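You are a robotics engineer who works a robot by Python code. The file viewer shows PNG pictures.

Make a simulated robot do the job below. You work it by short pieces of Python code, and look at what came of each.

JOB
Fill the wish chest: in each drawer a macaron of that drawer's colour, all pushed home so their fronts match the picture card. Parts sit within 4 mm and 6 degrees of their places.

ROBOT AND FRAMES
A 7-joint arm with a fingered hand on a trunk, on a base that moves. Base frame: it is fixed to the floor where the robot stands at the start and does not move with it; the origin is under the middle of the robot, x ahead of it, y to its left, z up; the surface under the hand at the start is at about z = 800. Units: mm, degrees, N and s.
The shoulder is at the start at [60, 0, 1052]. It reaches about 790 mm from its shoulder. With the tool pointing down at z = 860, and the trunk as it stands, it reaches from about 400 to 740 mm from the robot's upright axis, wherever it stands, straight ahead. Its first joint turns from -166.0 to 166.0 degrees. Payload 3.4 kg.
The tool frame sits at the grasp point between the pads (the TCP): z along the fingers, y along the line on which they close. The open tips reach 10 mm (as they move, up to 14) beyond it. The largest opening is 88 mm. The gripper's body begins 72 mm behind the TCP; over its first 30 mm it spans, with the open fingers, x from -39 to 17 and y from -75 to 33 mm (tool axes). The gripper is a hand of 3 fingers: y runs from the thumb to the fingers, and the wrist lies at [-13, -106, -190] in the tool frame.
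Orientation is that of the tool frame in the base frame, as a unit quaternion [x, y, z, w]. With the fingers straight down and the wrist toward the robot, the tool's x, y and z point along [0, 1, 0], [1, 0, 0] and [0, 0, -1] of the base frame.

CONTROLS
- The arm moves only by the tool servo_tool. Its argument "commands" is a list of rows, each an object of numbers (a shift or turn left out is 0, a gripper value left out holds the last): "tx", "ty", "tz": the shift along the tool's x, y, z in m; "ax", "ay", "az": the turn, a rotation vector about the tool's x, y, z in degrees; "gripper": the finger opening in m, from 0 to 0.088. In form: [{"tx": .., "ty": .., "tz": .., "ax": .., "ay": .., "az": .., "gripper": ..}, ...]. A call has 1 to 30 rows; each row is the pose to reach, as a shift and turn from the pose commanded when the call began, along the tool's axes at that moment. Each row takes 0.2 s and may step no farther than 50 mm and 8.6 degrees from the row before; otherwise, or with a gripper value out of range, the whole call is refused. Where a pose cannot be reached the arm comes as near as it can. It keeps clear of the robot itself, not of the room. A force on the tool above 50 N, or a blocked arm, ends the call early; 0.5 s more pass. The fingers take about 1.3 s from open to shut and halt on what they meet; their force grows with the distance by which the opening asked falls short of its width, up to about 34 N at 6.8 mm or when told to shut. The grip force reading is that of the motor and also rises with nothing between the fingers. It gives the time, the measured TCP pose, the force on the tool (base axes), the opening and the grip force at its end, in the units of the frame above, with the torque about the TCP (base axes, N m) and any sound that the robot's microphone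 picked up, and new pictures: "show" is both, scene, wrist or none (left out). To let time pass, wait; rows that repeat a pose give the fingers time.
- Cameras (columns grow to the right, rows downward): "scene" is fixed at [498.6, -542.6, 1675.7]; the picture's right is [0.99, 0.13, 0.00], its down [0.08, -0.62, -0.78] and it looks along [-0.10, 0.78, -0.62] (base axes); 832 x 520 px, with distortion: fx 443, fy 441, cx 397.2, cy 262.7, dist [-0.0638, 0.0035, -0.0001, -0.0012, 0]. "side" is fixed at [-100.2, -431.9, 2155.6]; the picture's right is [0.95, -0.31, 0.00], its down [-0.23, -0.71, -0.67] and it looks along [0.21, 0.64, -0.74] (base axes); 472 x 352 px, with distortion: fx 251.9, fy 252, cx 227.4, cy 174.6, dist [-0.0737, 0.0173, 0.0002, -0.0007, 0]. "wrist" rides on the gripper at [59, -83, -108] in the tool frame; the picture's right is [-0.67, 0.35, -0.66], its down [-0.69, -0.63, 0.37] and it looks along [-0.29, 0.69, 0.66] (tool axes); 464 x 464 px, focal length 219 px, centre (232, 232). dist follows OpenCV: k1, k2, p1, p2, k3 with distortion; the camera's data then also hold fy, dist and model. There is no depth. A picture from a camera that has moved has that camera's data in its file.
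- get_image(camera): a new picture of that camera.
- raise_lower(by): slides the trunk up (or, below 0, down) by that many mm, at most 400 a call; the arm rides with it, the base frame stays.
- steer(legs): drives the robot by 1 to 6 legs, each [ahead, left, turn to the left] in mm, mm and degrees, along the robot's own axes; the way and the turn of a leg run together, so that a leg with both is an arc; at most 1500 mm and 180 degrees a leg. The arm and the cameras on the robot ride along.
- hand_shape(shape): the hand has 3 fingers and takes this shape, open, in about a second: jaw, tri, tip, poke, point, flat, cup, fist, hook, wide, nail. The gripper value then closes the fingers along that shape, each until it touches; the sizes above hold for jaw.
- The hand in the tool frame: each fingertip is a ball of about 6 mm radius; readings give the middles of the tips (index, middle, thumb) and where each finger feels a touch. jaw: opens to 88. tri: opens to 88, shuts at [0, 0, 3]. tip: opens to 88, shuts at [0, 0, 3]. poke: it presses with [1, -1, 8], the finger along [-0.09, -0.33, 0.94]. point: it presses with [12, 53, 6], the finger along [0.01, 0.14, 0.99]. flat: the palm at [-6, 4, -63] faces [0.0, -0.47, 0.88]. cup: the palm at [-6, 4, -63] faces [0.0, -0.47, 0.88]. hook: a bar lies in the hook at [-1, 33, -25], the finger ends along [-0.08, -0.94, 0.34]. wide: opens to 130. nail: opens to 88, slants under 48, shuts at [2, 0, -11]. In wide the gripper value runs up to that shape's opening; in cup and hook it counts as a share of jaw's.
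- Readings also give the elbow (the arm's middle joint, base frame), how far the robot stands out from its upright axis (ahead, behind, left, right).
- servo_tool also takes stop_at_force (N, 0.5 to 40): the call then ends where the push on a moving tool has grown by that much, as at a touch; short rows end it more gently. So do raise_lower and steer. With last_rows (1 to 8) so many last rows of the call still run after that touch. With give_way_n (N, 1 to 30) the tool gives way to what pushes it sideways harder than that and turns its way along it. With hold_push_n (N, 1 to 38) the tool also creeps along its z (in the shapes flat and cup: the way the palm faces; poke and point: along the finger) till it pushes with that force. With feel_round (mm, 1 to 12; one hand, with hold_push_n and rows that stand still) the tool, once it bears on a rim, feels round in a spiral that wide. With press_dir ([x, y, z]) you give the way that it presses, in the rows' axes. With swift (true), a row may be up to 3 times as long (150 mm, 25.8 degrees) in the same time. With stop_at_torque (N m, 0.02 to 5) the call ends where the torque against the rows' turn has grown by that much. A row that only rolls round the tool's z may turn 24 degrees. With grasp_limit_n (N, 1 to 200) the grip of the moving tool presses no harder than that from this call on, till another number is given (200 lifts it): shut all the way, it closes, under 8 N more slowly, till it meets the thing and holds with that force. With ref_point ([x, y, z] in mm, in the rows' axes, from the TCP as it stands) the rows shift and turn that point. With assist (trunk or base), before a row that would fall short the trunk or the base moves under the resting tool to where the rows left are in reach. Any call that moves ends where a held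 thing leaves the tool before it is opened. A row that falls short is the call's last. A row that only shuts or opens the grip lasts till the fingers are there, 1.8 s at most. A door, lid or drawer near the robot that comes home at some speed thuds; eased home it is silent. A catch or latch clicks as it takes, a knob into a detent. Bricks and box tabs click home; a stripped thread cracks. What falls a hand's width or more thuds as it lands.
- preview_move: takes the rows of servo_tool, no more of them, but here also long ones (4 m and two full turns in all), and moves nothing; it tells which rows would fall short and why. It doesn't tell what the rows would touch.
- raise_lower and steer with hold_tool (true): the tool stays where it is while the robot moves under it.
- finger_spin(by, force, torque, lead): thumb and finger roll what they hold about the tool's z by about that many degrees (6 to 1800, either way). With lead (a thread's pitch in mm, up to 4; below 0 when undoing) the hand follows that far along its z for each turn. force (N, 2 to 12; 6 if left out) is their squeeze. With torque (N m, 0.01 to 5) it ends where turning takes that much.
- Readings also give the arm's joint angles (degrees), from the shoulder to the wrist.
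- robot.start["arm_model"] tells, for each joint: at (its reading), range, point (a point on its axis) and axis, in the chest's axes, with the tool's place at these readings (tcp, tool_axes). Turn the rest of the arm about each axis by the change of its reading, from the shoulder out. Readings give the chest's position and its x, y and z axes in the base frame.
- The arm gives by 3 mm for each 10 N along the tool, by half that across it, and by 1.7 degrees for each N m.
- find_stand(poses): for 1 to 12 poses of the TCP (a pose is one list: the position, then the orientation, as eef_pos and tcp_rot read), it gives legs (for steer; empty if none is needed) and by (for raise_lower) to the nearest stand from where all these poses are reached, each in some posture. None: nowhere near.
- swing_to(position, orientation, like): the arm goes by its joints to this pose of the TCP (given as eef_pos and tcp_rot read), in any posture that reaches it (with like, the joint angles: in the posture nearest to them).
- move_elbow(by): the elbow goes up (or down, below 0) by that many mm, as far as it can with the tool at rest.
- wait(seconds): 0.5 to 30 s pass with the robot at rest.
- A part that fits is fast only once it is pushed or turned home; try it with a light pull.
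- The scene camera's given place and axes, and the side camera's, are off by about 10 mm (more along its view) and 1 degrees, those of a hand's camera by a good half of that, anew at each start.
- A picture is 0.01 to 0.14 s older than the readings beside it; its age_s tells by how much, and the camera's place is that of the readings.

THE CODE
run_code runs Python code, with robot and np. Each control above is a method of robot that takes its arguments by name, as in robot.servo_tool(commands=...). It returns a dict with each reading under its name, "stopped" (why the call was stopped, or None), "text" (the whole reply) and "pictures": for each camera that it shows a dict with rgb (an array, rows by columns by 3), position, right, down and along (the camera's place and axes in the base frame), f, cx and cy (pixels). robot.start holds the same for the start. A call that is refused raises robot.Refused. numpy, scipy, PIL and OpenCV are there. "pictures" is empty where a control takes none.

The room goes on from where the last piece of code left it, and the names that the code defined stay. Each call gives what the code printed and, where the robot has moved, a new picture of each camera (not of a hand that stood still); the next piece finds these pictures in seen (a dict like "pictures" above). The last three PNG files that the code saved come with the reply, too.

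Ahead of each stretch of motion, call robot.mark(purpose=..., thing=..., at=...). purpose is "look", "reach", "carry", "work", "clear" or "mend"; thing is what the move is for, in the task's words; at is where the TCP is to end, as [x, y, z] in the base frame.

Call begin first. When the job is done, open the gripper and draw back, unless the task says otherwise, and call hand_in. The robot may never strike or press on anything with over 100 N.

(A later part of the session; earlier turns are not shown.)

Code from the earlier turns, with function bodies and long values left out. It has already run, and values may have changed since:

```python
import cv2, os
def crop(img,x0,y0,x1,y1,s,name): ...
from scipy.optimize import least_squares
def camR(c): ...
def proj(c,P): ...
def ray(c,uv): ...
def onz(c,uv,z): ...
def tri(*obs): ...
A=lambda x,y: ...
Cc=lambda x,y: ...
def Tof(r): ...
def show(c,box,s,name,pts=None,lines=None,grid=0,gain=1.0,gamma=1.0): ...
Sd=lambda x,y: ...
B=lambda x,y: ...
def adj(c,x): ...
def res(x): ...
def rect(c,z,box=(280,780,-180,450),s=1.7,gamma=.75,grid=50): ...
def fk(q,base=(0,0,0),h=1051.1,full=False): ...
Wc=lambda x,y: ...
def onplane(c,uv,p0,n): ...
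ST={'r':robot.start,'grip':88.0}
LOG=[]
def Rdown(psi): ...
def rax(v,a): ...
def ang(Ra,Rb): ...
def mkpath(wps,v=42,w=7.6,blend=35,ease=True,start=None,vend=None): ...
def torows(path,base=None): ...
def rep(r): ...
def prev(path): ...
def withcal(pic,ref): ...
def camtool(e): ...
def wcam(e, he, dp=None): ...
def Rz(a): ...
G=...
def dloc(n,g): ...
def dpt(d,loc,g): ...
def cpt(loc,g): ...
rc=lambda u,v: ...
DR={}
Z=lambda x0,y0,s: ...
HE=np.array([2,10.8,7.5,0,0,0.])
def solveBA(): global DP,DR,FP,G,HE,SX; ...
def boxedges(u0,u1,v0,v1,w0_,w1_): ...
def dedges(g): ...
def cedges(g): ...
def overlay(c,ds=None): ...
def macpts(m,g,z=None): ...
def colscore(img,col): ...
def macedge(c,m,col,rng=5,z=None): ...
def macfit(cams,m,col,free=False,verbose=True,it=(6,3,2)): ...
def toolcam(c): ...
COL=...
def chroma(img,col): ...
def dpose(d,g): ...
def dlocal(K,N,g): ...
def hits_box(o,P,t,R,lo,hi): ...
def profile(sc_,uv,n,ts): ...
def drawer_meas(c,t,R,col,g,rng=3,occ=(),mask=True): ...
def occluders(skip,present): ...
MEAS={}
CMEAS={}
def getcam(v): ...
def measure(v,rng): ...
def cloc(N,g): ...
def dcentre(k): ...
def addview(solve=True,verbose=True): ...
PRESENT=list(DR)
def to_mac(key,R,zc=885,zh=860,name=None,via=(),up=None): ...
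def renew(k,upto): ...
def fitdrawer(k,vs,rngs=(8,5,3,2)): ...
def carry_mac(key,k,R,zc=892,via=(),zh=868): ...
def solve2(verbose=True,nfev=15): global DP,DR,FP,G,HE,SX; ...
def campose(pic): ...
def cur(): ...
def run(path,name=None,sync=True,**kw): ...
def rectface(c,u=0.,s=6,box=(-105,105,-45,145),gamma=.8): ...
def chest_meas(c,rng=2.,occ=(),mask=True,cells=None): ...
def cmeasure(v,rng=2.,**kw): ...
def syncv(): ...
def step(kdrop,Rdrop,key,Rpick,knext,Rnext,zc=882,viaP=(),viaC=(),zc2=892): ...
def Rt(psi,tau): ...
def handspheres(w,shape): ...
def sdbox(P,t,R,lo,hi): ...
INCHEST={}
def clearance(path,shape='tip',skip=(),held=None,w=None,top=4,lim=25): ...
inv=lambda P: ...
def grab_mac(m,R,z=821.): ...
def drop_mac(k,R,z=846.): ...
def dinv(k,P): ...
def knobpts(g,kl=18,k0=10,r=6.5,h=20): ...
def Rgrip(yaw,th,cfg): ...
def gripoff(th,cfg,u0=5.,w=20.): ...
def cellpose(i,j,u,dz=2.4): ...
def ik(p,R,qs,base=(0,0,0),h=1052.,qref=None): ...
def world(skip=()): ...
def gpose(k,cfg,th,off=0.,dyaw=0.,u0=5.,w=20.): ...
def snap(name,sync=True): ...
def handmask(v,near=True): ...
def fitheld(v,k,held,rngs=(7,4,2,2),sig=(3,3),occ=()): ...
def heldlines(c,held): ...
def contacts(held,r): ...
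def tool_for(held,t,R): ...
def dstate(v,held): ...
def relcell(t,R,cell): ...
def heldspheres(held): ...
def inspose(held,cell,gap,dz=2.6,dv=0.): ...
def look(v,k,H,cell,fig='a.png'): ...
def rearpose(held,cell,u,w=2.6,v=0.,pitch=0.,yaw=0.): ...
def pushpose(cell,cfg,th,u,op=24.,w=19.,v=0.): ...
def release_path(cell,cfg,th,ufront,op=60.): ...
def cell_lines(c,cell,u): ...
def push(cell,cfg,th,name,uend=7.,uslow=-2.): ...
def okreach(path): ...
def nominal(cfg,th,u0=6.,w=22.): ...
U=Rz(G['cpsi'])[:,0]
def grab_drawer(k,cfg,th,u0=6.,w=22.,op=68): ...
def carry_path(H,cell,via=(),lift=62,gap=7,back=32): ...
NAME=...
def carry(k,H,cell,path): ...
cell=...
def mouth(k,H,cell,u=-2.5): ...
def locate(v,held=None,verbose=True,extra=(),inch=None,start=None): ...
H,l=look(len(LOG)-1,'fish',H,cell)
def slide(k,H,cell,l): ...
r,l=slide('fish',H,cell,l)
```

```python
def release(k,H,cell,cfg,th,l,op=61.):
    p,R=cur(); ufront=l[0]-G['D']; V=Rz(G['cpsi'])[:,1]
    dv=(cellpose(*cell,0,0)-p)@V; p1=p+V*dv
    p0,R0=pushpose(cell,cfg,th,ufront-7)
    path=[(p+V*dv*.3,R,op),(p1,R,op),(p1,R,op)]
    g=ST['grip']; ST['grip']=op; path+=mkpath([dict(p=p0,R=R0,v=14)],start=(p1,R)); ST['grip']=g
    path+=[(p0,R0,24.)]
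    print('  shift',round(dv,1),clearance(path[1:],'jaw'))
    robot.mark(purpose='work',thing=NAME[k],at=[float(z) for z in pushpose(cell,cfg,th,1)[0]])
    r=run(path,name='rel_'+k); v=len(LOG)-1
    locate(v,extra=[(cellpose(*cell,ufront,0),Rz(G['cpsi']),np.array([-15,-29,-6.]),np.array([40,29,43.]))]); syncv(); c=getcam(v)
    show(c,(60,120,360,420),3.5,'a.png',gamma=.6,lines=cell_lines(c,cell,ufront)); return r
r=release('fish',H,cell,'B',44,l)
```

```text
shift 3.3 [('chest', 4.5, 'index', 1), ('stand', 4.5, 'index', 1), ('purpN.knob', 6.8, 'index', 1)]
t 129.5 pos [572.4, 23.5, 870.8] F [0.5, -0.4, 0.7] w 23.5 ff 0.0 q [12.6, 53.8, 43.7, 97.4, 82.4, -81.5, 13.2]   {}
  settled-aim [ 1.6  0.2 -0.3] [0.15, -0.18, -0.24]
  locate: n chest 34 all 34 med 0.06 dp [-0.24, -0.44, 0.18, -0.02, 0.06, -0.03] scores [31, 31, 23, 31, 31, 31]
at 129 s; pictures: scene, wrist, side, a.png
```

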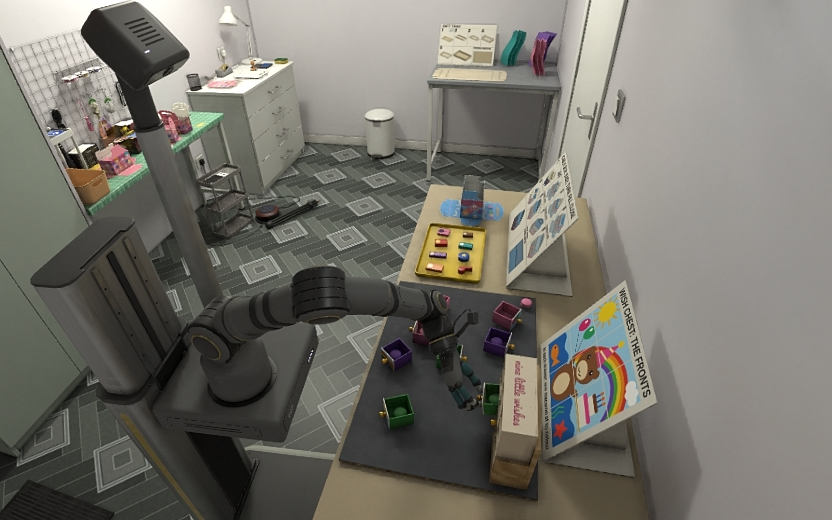

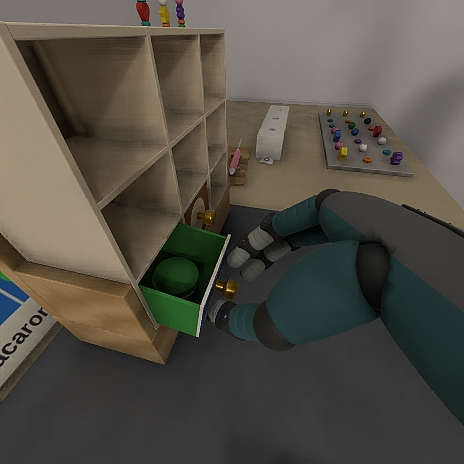

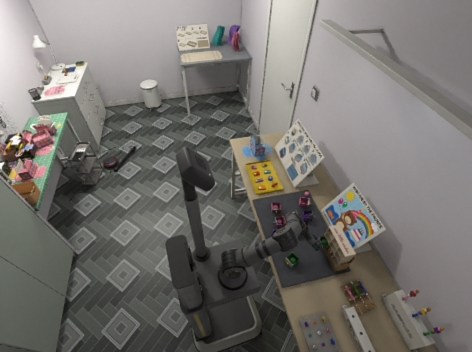

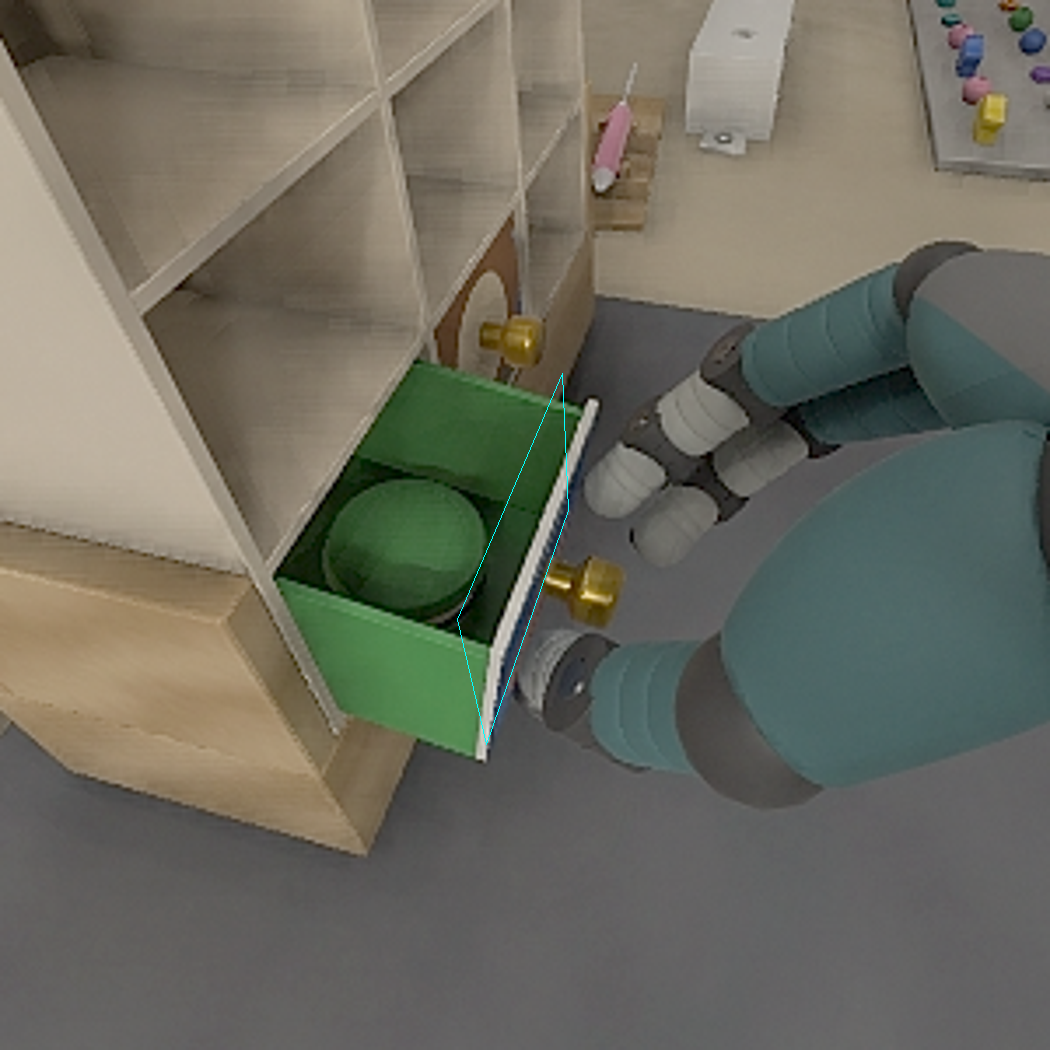

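```python
def push(k,cell,cfg,th,ufront,rise=0.,uend=8.,uslow=-2.):
    p,R=cur(); w0=(p-pushpose(cell,cfg,th,0,w=0)[0])[2]
    wps=[]
    if rise: wps.append(dict(p=pushpose(cell,cfg,th,ufront+6,w=w0+rise)[0],R=pushpose(cell,cfg,th,0)[1],v=4,b=3))
    w=min(w0+rise,25.)
    pa,Ra=pushpose(cell,cfg,th,uslow,w=w); pb,Rb=pushpose(cell,cfg,th,uend,w=w)
    r=run(mkpath(wps+[dict(p=pa,R=Ra,v=5,b=0),dict(p=pb,v=1.5)]),name='home_'+k,stop_at_force=3); v=len(LOG)-1
    INCHEST[k]=cell; locate(v); syncv(); c=getcam(v)
    tp_=(c['tp']+np.array(r['fingertips'])@c['tR'].T-cellpose(*cell,0,0))@Rz(G['cpsi']); print('  tips in cell',tp_.round(1).tolist())
    show(c,(120,180,320,380),5,'a.png',gamma=.6,lines=cell_lines(c,cell,0)); return r,tp_
r,tp_=push('fish',cell,'B',44,-27.2,rise=6)
```

```text
t 132.4 pos [605.0, 20.6, 875.7] F [-1.1, -0.1, 1.0] w 22.7 ff 0.0 q [10.8, 57.0, 42.2, 88.1, 82.2, -80.5, 6.7] STOP stopped in row 12: the force on the tool changed by as much as was asked; the commanded pose now lies on the row's line, as far along as the tool got {'touch': [None, None, [2.0, -20.4, 10.2]]}
  settled-aim [-7.   0.7 -0.5] [-0.18, 0.22, 0.03]
  locate: n chest 18 all 18 med 0.15 dp [-0.59, 0.24, 0.59, -0.05, 0.05, 0.02] scores [12, 12, 4, 12, 13, 6]
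  tips in cell [[-5.5, -18.1, 25.5], [-16.0, -17.0, 16.3], [-5.8, 18.2, 22.5]]
at 132 s; pictures: scene, wrist, side, a.png
```

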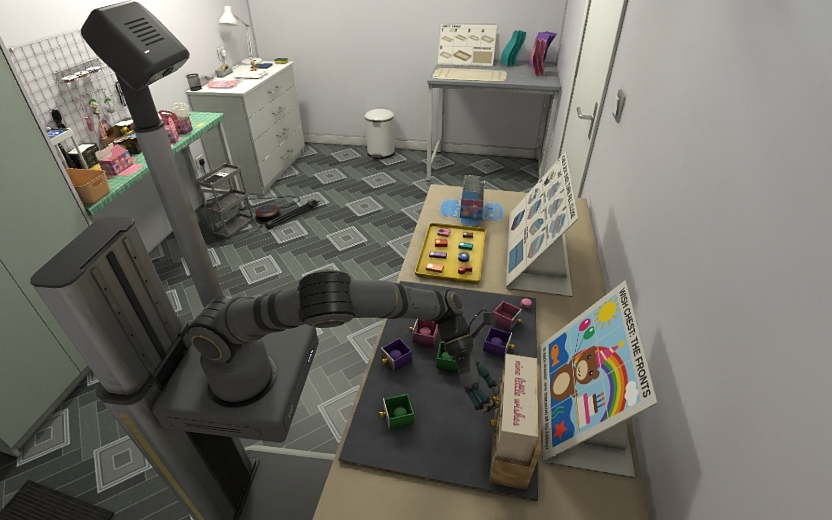

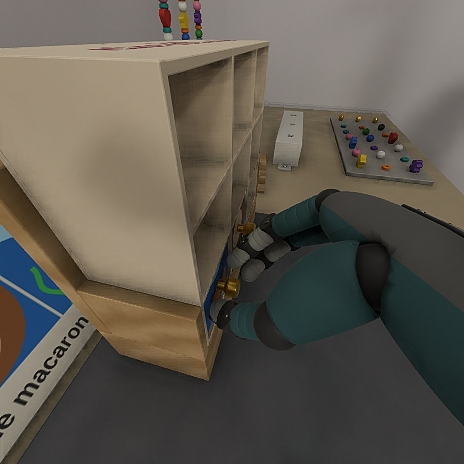

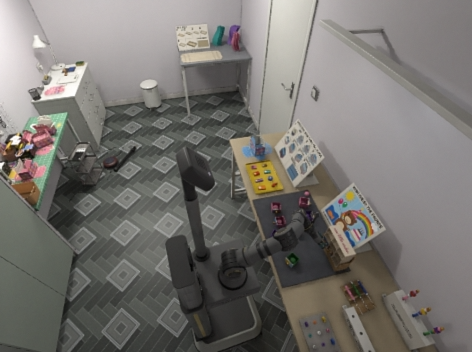

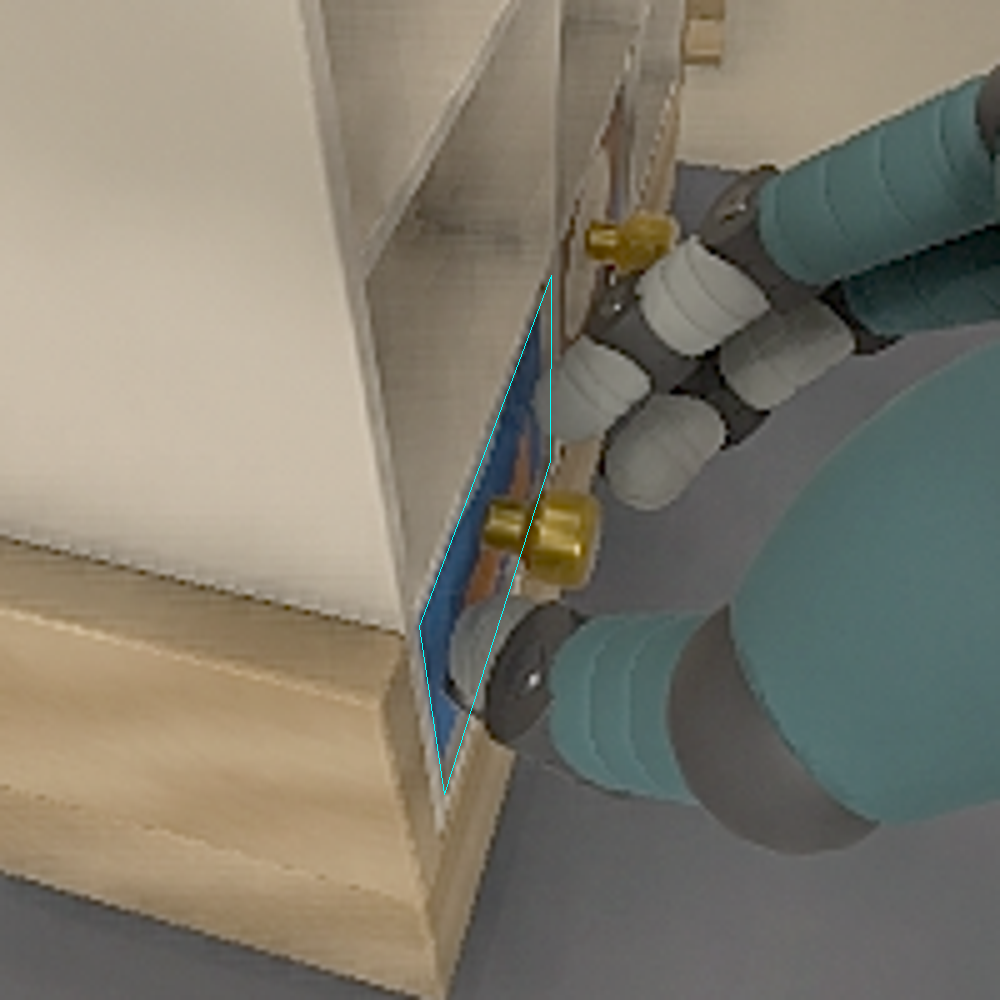

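```python
for th in (38,42,46): print(th,clearance([(*gpose('pinkL','B',th,0,0,4,23),68)],'jaw'))
def to_drawer(k,cfg,th,u0,w,via,op=68,go=True):
    pg,Rg=gpose(k,cfg,th,0,0,u0,w); p,R=cur(); ph=pg-Rg[:,2]*32; U=Rz(G['cpsi'])[:,0]
    path=mkpath([dict(p=p-U*24+[0,0,3],g=24,b=12)]+list(via)+[dict(p=pg-Rg[:,2]*80+[0,0,10],R=Rg,g=op,b=30),dict(p=ph)])
    cl=clearance(path[2:],'jaw'); print(len(path),cl,clearance([(pg,Rg,op)],'jaw'))
    if okreach(path+[(pg,Rg,op)]) and min([z[1] for z in cl]+[9])>1 and go:
        robot.mark(purpose='reach',thing=NAME[k],at=[float(z) for z in pg])
        r=run(path,name='g_'+k); v=len(LOG)-1; LOG[v]['present']=[z for z in PRESENT if z!=k]; locate(v); LOG[v]['present']=list(PRESENT); c=getcam(v); fitdrawer(k,[v],(6,3,2))
        show(c,(0,0,464,464),2.4,'a.png',gamma=.6,lines=overlay(c,PRESENT)); return True
p,R=cur()
to_drawer('pinkL','B',40,4,23,[dict(p=p-U*55+[0,35,35],g=40,b=30)])
```

```text
38 [('pinkL', 7.5, 'thumb', 0), ('mat', 9.1, 'middle', 0), ('star', 12.1, 'middle', 0)]
42 [('pinkL', 7.7, 'thumb', 0), ('star', 8.1, 'middle', 0), ('mat', 8.7, 'middle', 0)]
46 [('star', 4.2, 'middle', 0), ('pinkL', 7.7, 'thumb', 0), ('mat', 8.4, 'middle', 0), ('star.knob', 22.0, 'body', 0)]
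16 [('pinkL', 11.4, 'index', 13), ('star', 15.7, 'middle', 13)] [('pinkL', 7.7, 'thumb', 0), ('mat', 8.9, 'middle', 0), ('star', 10.1, 'middle', 0)]
t 136.3 pos [456.6, 304.1, 854.0] F [-0.1, 0.1, 0.2] w 69.0 ff 0.0 q [7.6, 47.8, 52.8, 122.5, 43.7, -49.5, -0.9]   {}
  settled-aim [ 2.7 -2.  -1.7] [0.05, -0.02, 0.17]
  locate: n chest 0 all 43 med 0.05 dp [0.19, 0.22, -0.17, 0.02, -0.01, -0.01] scores [41, 41, 41, 41, 41, 41]
   pinkL [457.6 315.9  68.4] -> [457.4 315.8  68.6] n 40 med 0.17
at 136 s; pictures: scene, wrist, side, a.png
```

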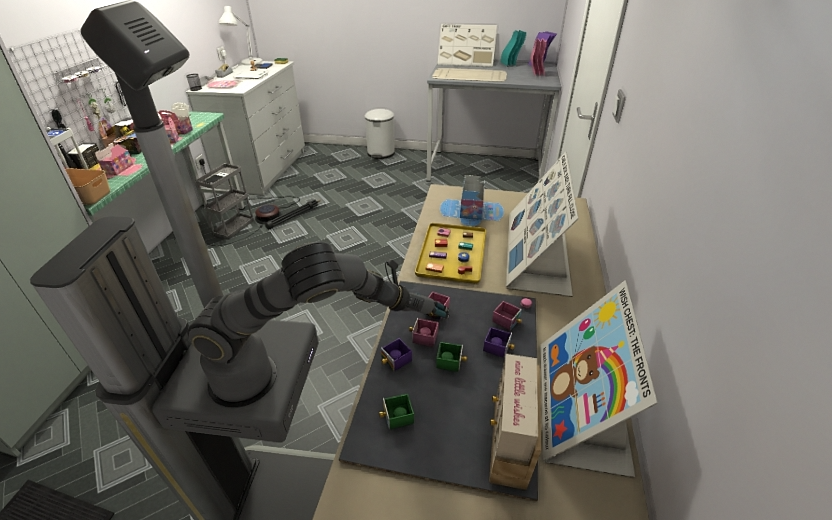

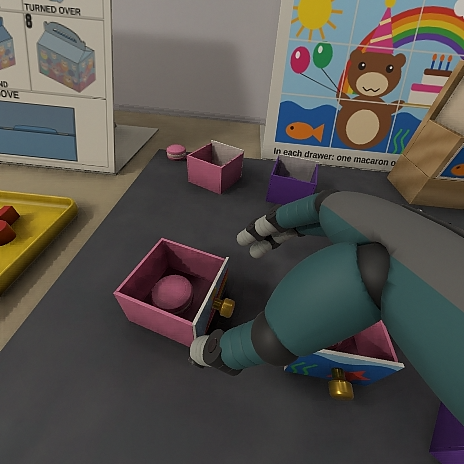

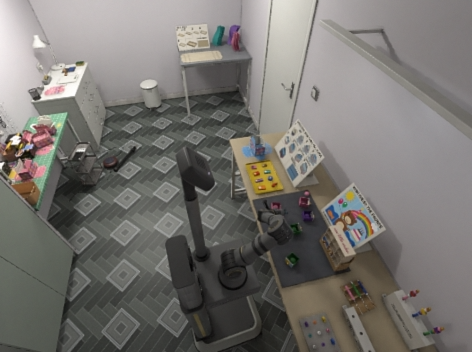

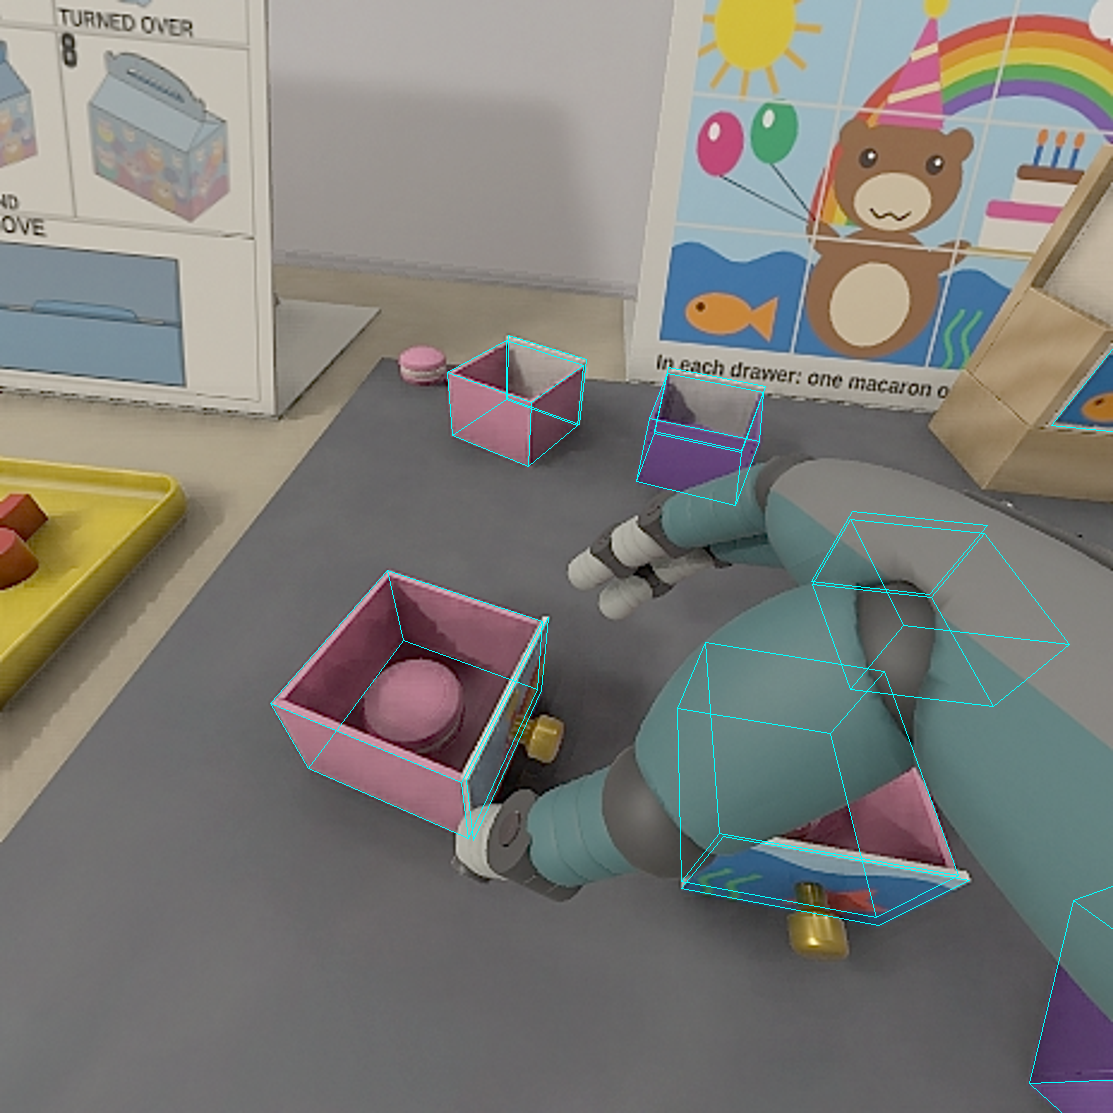

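```python
H,ok=grab_drawer('pinkL','B',40,4,23); print(ok)
if ok:
    cell=(1,2); p1,R1=rearpose(H,cell,-38)
    out=carry('pinkL',H,cell,carry_path(H,cell,via=[dict(p=p1+[-5,70,-5],R=R1,b=30)],lift=66,gap=6))
    if out: H,l=out
```

```text
pinkL [457.4 315.8  68.6] -> [457.4 315.8  68.6] n 40 med 0.17
[('pinkL', 6.1, 'thumb', 0), ('mat', 8.9, 'middle', 2), ('star', 10.1, 'middle', 2)]
t 139.0 pos [460.0, 325.0, 832.7] F [-0.6, -0.5, -0.7] w 50.8 ff 6.7 q [2.0, 53.8, 50.0, 117.2, 42.3, -51.8, -0.9]   {'touch': [[4.9, 24.6, 4.0], [-8.7, 24.2, 3.9], [0.4, -28.2, 3.3]]}
  settled-aim [-1.1  1.1  1.5] [0.05, -0.12, -0.02]
  locate: n chest 0 all 36 med 0.04 dp [-0.04, -0.21, -1.28, 0.01, 0.04, 0.0] scores [34, 34, 34, 34, 34, 34]
  held: change [-0.13, 1.9, -0.41, 0.08, -0.08, -1.51] sd [0.1, 0.15, 0.2, 0.31, 0.22, 0.17] n 37 med 0.03
  tips [[15.8, -30.7, 24.0], [5.1, -31.2, 15.9], [10.4, 31.4, 21.3]]
True
17 [('chest', 6.0, 'held', 15)]
t 143.0 pos [555.6, -33.6, 969.6] F [0.1, -0.1, -1.0] w 47.1 ff 7.2 q [30.9, 29.6, 50.9, 110.4, 92.3, -67.4, -6.4]   {'touch': [[4.7, 25.1, 2.3], [-9.6, 24.8, 3.1], [0.1, -27.2, 1.9]]}
  settled-aim [-2.2 -0.4  2.4] [-0.36, -0.07, -0.13]
  locate: n chest 18 all 37 med 0.06 dp [-0.44, 0.77, -0.8, 0.05, -0.06, -0.05] scores [34, 35, 35, 34, 35, 35]
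  held: change [0.17, -0.91, -0.24, 0.08, 0.61, -0.01] sd [0.12, 0.16, 0.23, 0.31, 0.24, 0.19] n 37 med 0.1
  tips [[15.2, -29.9, 24.6], [3.7, -30.4, 15.7], [9.9, 31.1, 22.1]]
  rear-bottom centre in cell (u,v,w) [-8.69, -1.03, 3.56] front [-64.31, -0.85, 4.0] yaw,pitch,roll [-0.18, 0.45, -0.22]
at 143 s; pictures: scene, wrist, side, b.png, a.png
```

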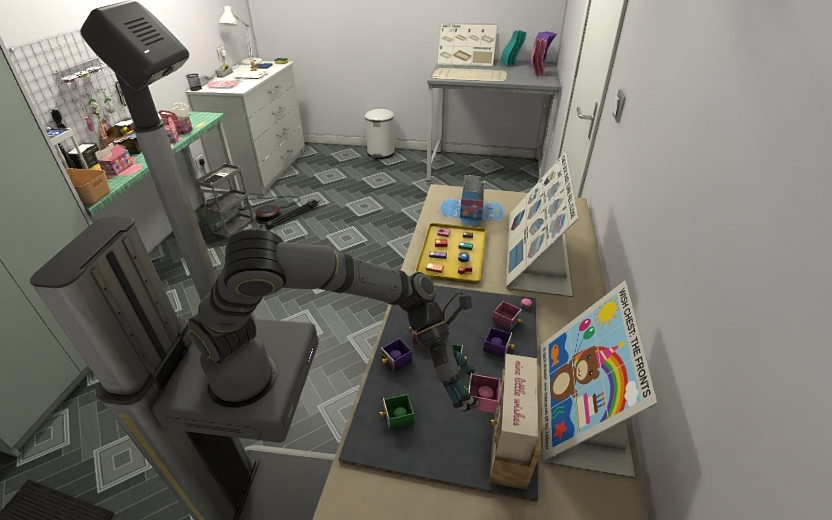

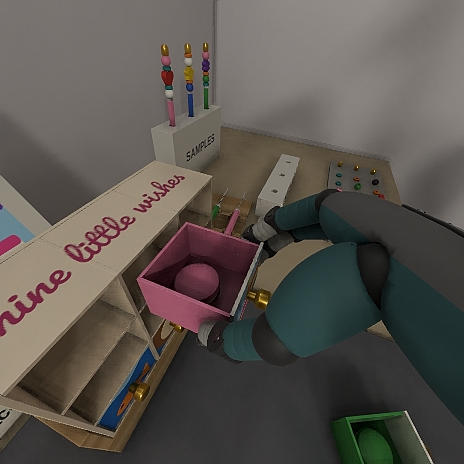

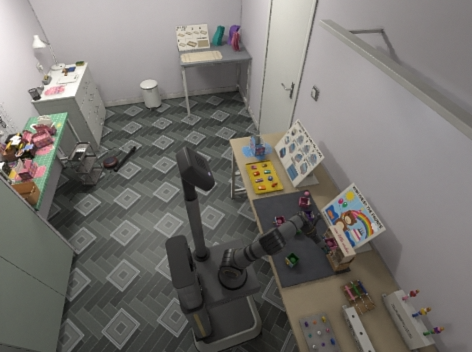

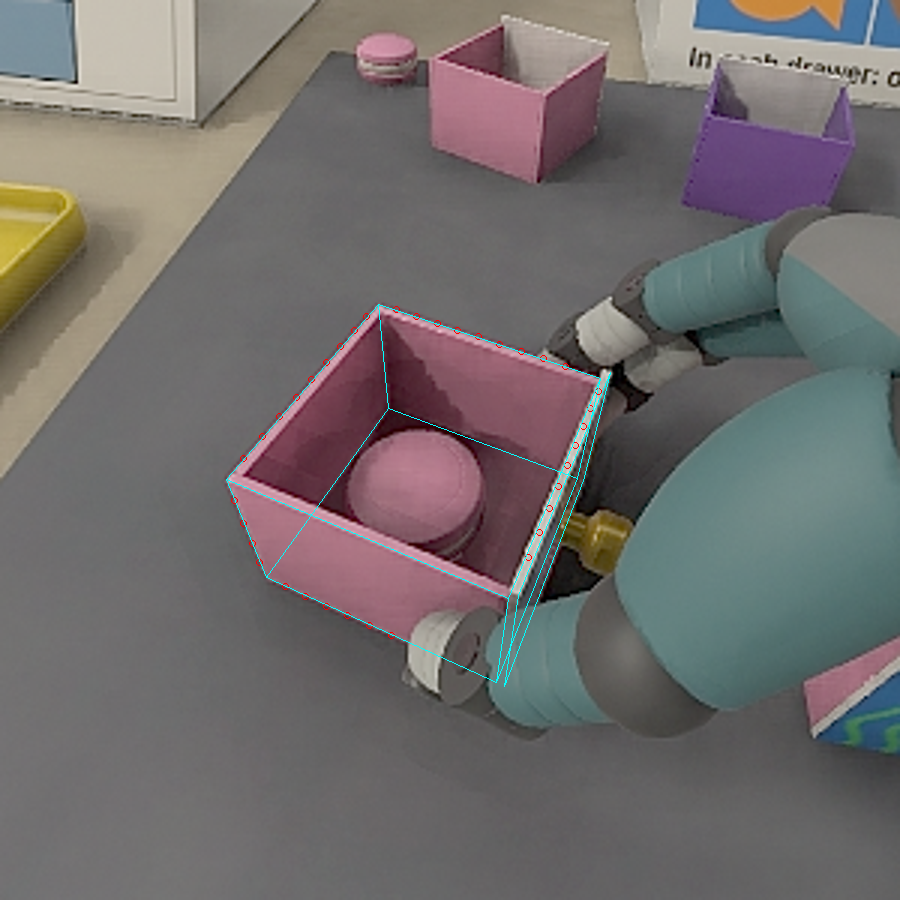

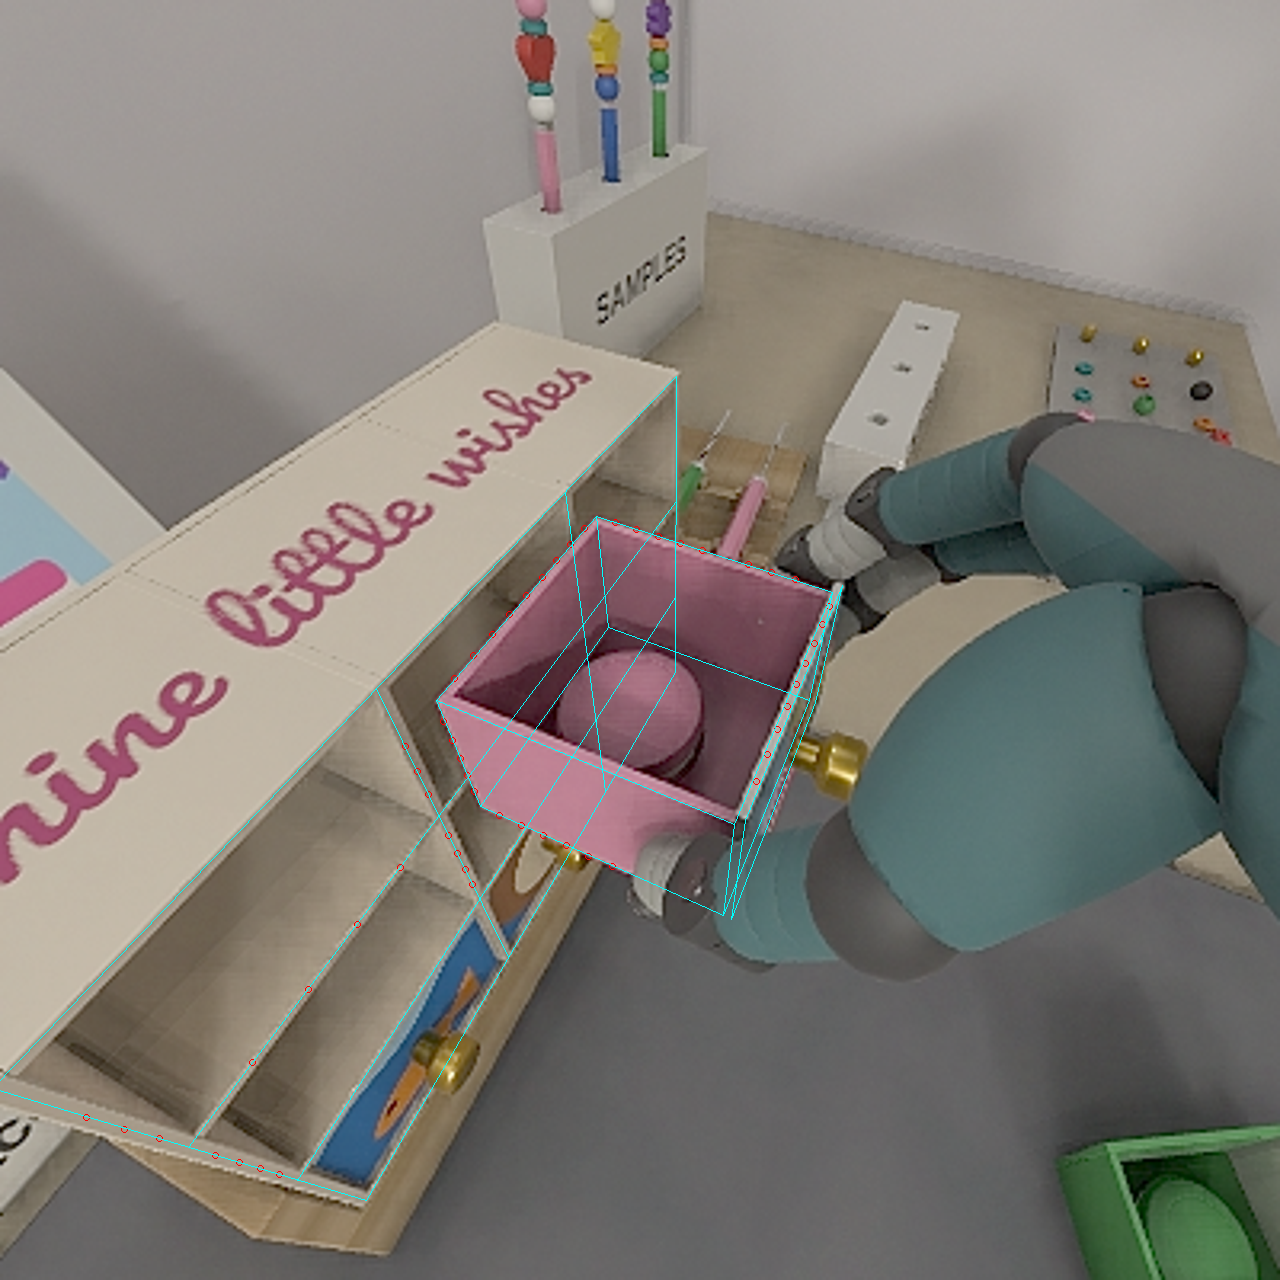

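```python
def slide(k,H,cell,l,margin=1.2):
    depth=G['D']-(contacts(H,ST['r'])[:,0].max()+6+margin); depth=min(depth,35)
    big=abs(l[1])>.8 or abs(l[2]-2.7)>1.5
    pa,Ra=rearpose(H,cell,max(l[0],-1.2) if big else min(l[0]+3,0.),2.7,0.2*l[1]); pb,Rb=rearpose(H,cell,depth,2.0,0.2*l[1]-.3)
    path=mkpath([dict(p=pa,R=Ra,v=2.,b=.3),dict(p=pb,R=Rb,v=5)]); 
    if big: path=mkpath([dict(p=pa,R=Ra,v=2.)])+mkpath([dict(p=pb,R=Rb,v=5)],start=(pa,Ra))
    print('  depth',round(depth,1),clearance(path,'jaw',w=49))
    r=run(path,name='in_'+k,stop_at_force=4); v=len(LOG)-1
    locate(v,H); syncv(); l=relcell(*dstate(v,H),cell); c=getcam(v); show(c,(60,120,360,420),3,'b.png',gamma=.6,lines=heldlines(c,H)+overlay(c,[])); return r,l
H,l=mouth('pinkL',H,cell,-3)
if LOG[-1]['med']<.25 and abs(l[1])<1.2 and .5<l[2]<5: r,l=slide('pinkL',H,cell,l)
```

```text
t 143.7 pos [559.9, -32.9, 968.2] F [0.3, 0.3, -0.2] w 47.1 ff 7.6 q [30.5, 30.6, 50.5, 109.4, 91.8, -67.2, -6.2]   {'touch': [[4.7, 25.2, 2.8], [-8.9, 24.9, 2.2], [-0.4, -27.1, 1.6]]}
  settled-aim [ 1.  -0.5  0.5] [0.28, 0.2, -0.04]
  locate: n chest 16 all 35 med 0.07 dp [-1.23, 0.74, -1.06, 0.03, -0.07, -0.08] scores [31, 31, 31, 31, 31, 31]
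  held: change [-0.02, -0.03, -0.0, 0.03, 0.07, 0.0] sd [0.13, 0.16, 0.25, 0.32, 0.26, 0.19] n 36 med 0.11
  tips [[15.3, -29.8, 24.7], [3.7, -30.4, 15.7], [9.9, 31.2, 22.1]]
  rear-bottom centre in cell (u,v,w) [-3.34, 0.21, 1.94] front [-58.97, 0.32, 2.17] yaw,pitch,roll [-0.11, 0.24, 0.32]
  depth 33.2 [('chest', 0.9, 'index', 8)]
t 146.0 pos [596.7, -37.8, 966.8] F [-0.5, -0.3, -0.1] w 47.1 ff 7.1 q [26.8, 37.1, 47.5, 99.7, 89.5, -68.5, -10.3]   {'touch': [[4.6, 24.8, 3.2], [-9.5, 23.3, 3.1], [-0.3, -27.2, 2.2]]}
  settled-aim [ 1.5 -1.6 -1.4] [-0.19, 0.28, -0.01]
  locate: n chest 8 all 16 med 0.1 dp [-1.16, 0.32, -0.48, 0.04, -0.04, -0.03] scores [11, 8, 7, 11, 11, 11]
  rear-bottom centre in cell (u,v,w) [33.5, -1.57, -0.02] front [-22.13, -1.53, 0.19] yaw,pitch,roll [-0.04, 0.22, -0.18]
at 146 s; pictures: scene, wrist, side, a.png, b.png
```

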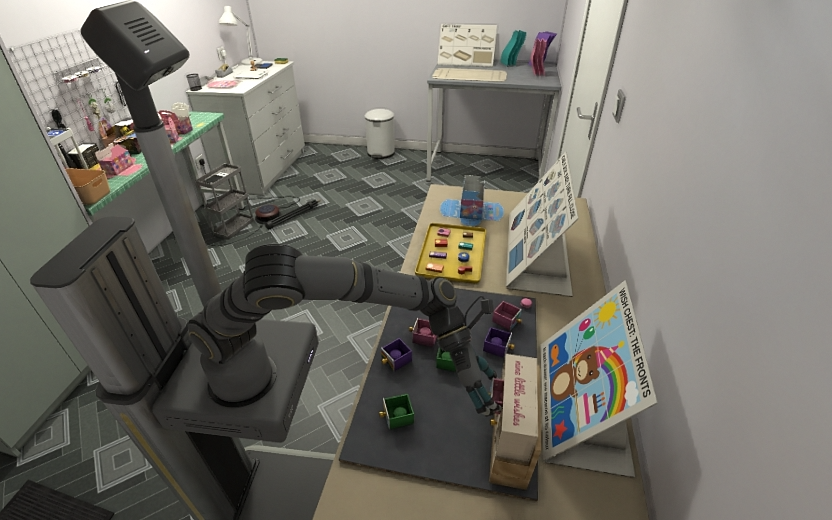

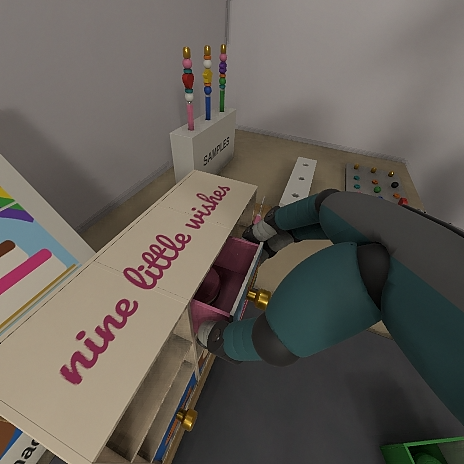

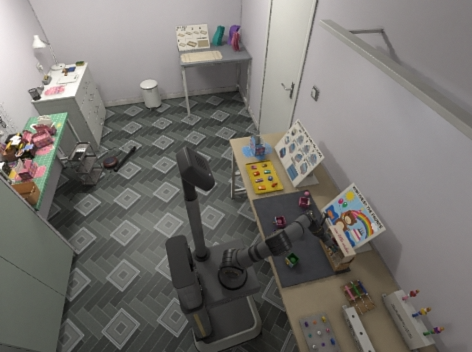

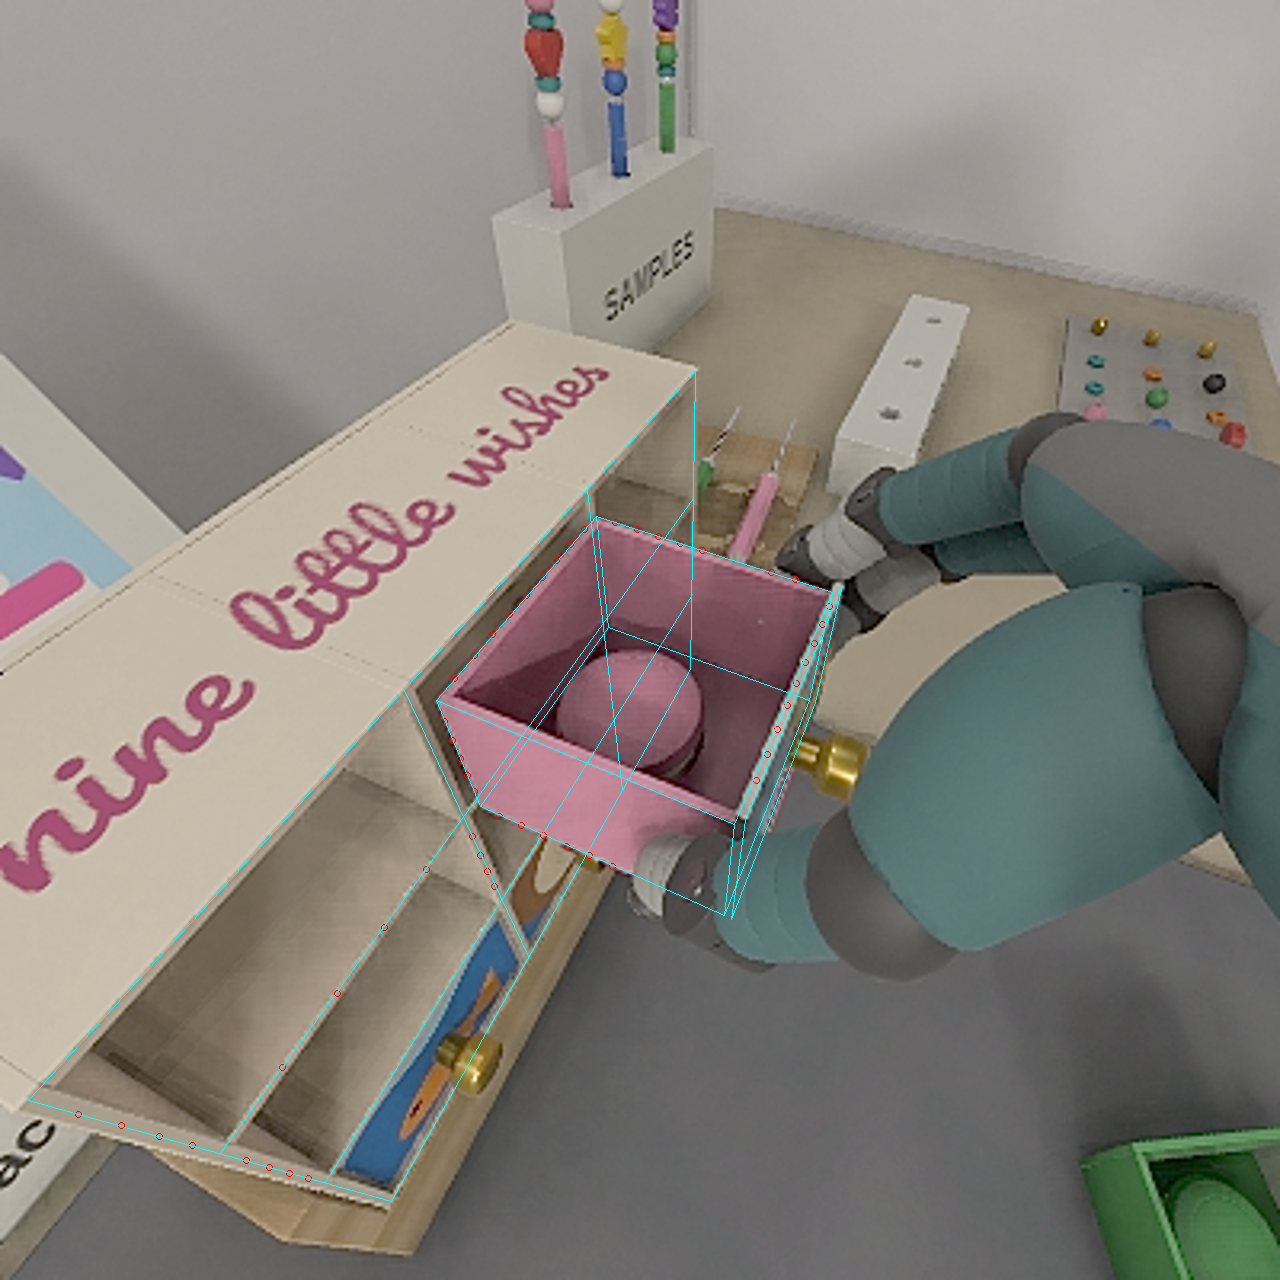

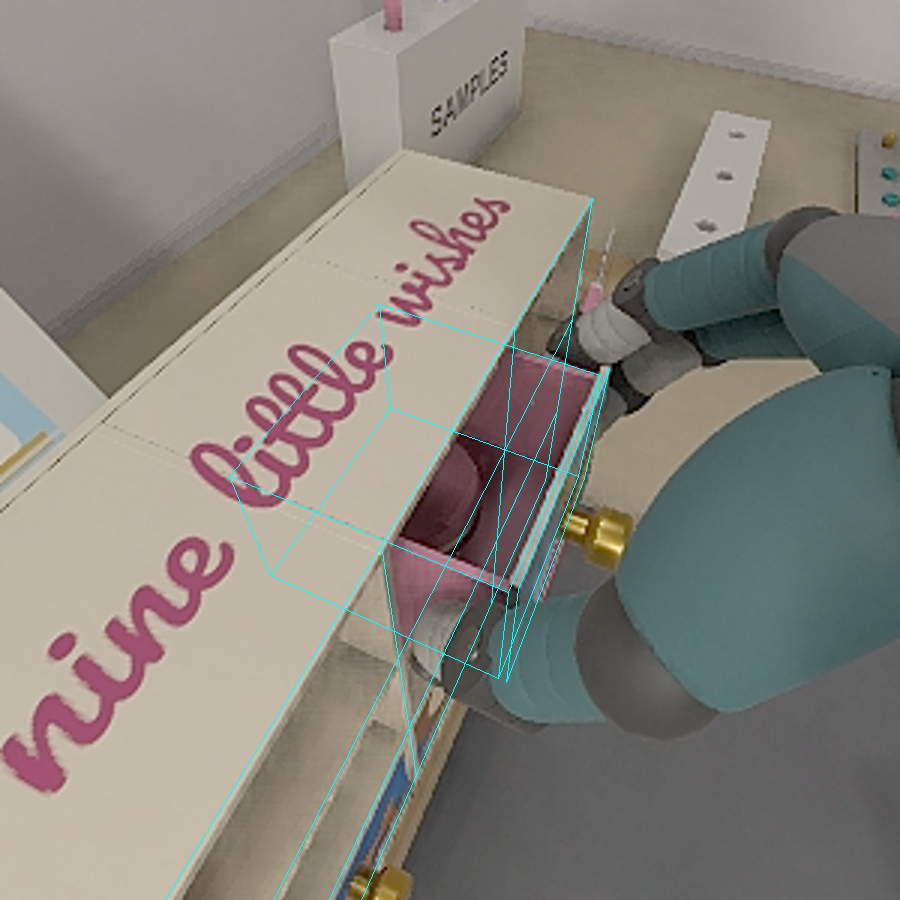

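```python
r=release('pinkL',H,cell,'B',40,l); os.replace('a.png','c.png')
if abs(r['gripper_width']-24)<3 and np.linalg.norm(r['ft_force'])<2.5: r,tp_=push('pinkL',cell,'B',40,l[0]-G['D'],rise=2)
```

```text
shift 2.4 [('chest', 0.4, 'index', 1)]
t 150.5 pos [571.0, -31.2, 963.2] F [-0.4, 0.3, -0.4] w 25.5 ff 0.0 q [25.0, 37.6, 48.9, 100.7, 93.0, -76.4, -4.0]   {}
  settled-aim [1.2 1.9 2. ] [-0.01, -0.47, 0.12]
  locate: n chest 8 all 26 med 0.06 dp [-0.53, -0.99, -0.89, 0.01, -0.04, -0.05] scores [24, 24, 19, 24, 24, 24]
t 153.2 pos [600.4, -36.8, 966.7] F [-0.9, -0.5, 1.3] w 22.8 ff 0.1 q [22.3, 42.2, 46.9, 91.9, 92.0, -77.1, -8.9] STOP stopped in row 11: the force on the tool changed by as much as was asked; the commanded pose now lies on the row's line, as far along as the tool got {'touch': [None, None, [2.0, -20.8, 10.0]]}
  settled-aim [-7.1  0.4  1.5] [-0.14, 0.07, 0.15]
  locate: n chest 2 all 13 med 0.1 dp [-0.11, -0.4, -1.49, -0.0, -0.06, -0.0] scores [10, 10, 10, 10, 11, 11]
  tips in cell [[-5.9, -19.0, 23.5], [-15.9, -17.3, 13.7], [-6.1, 17.2, 19.3]]
at 153 s; pictures: scene, wrist, side, c.png, a.png
```

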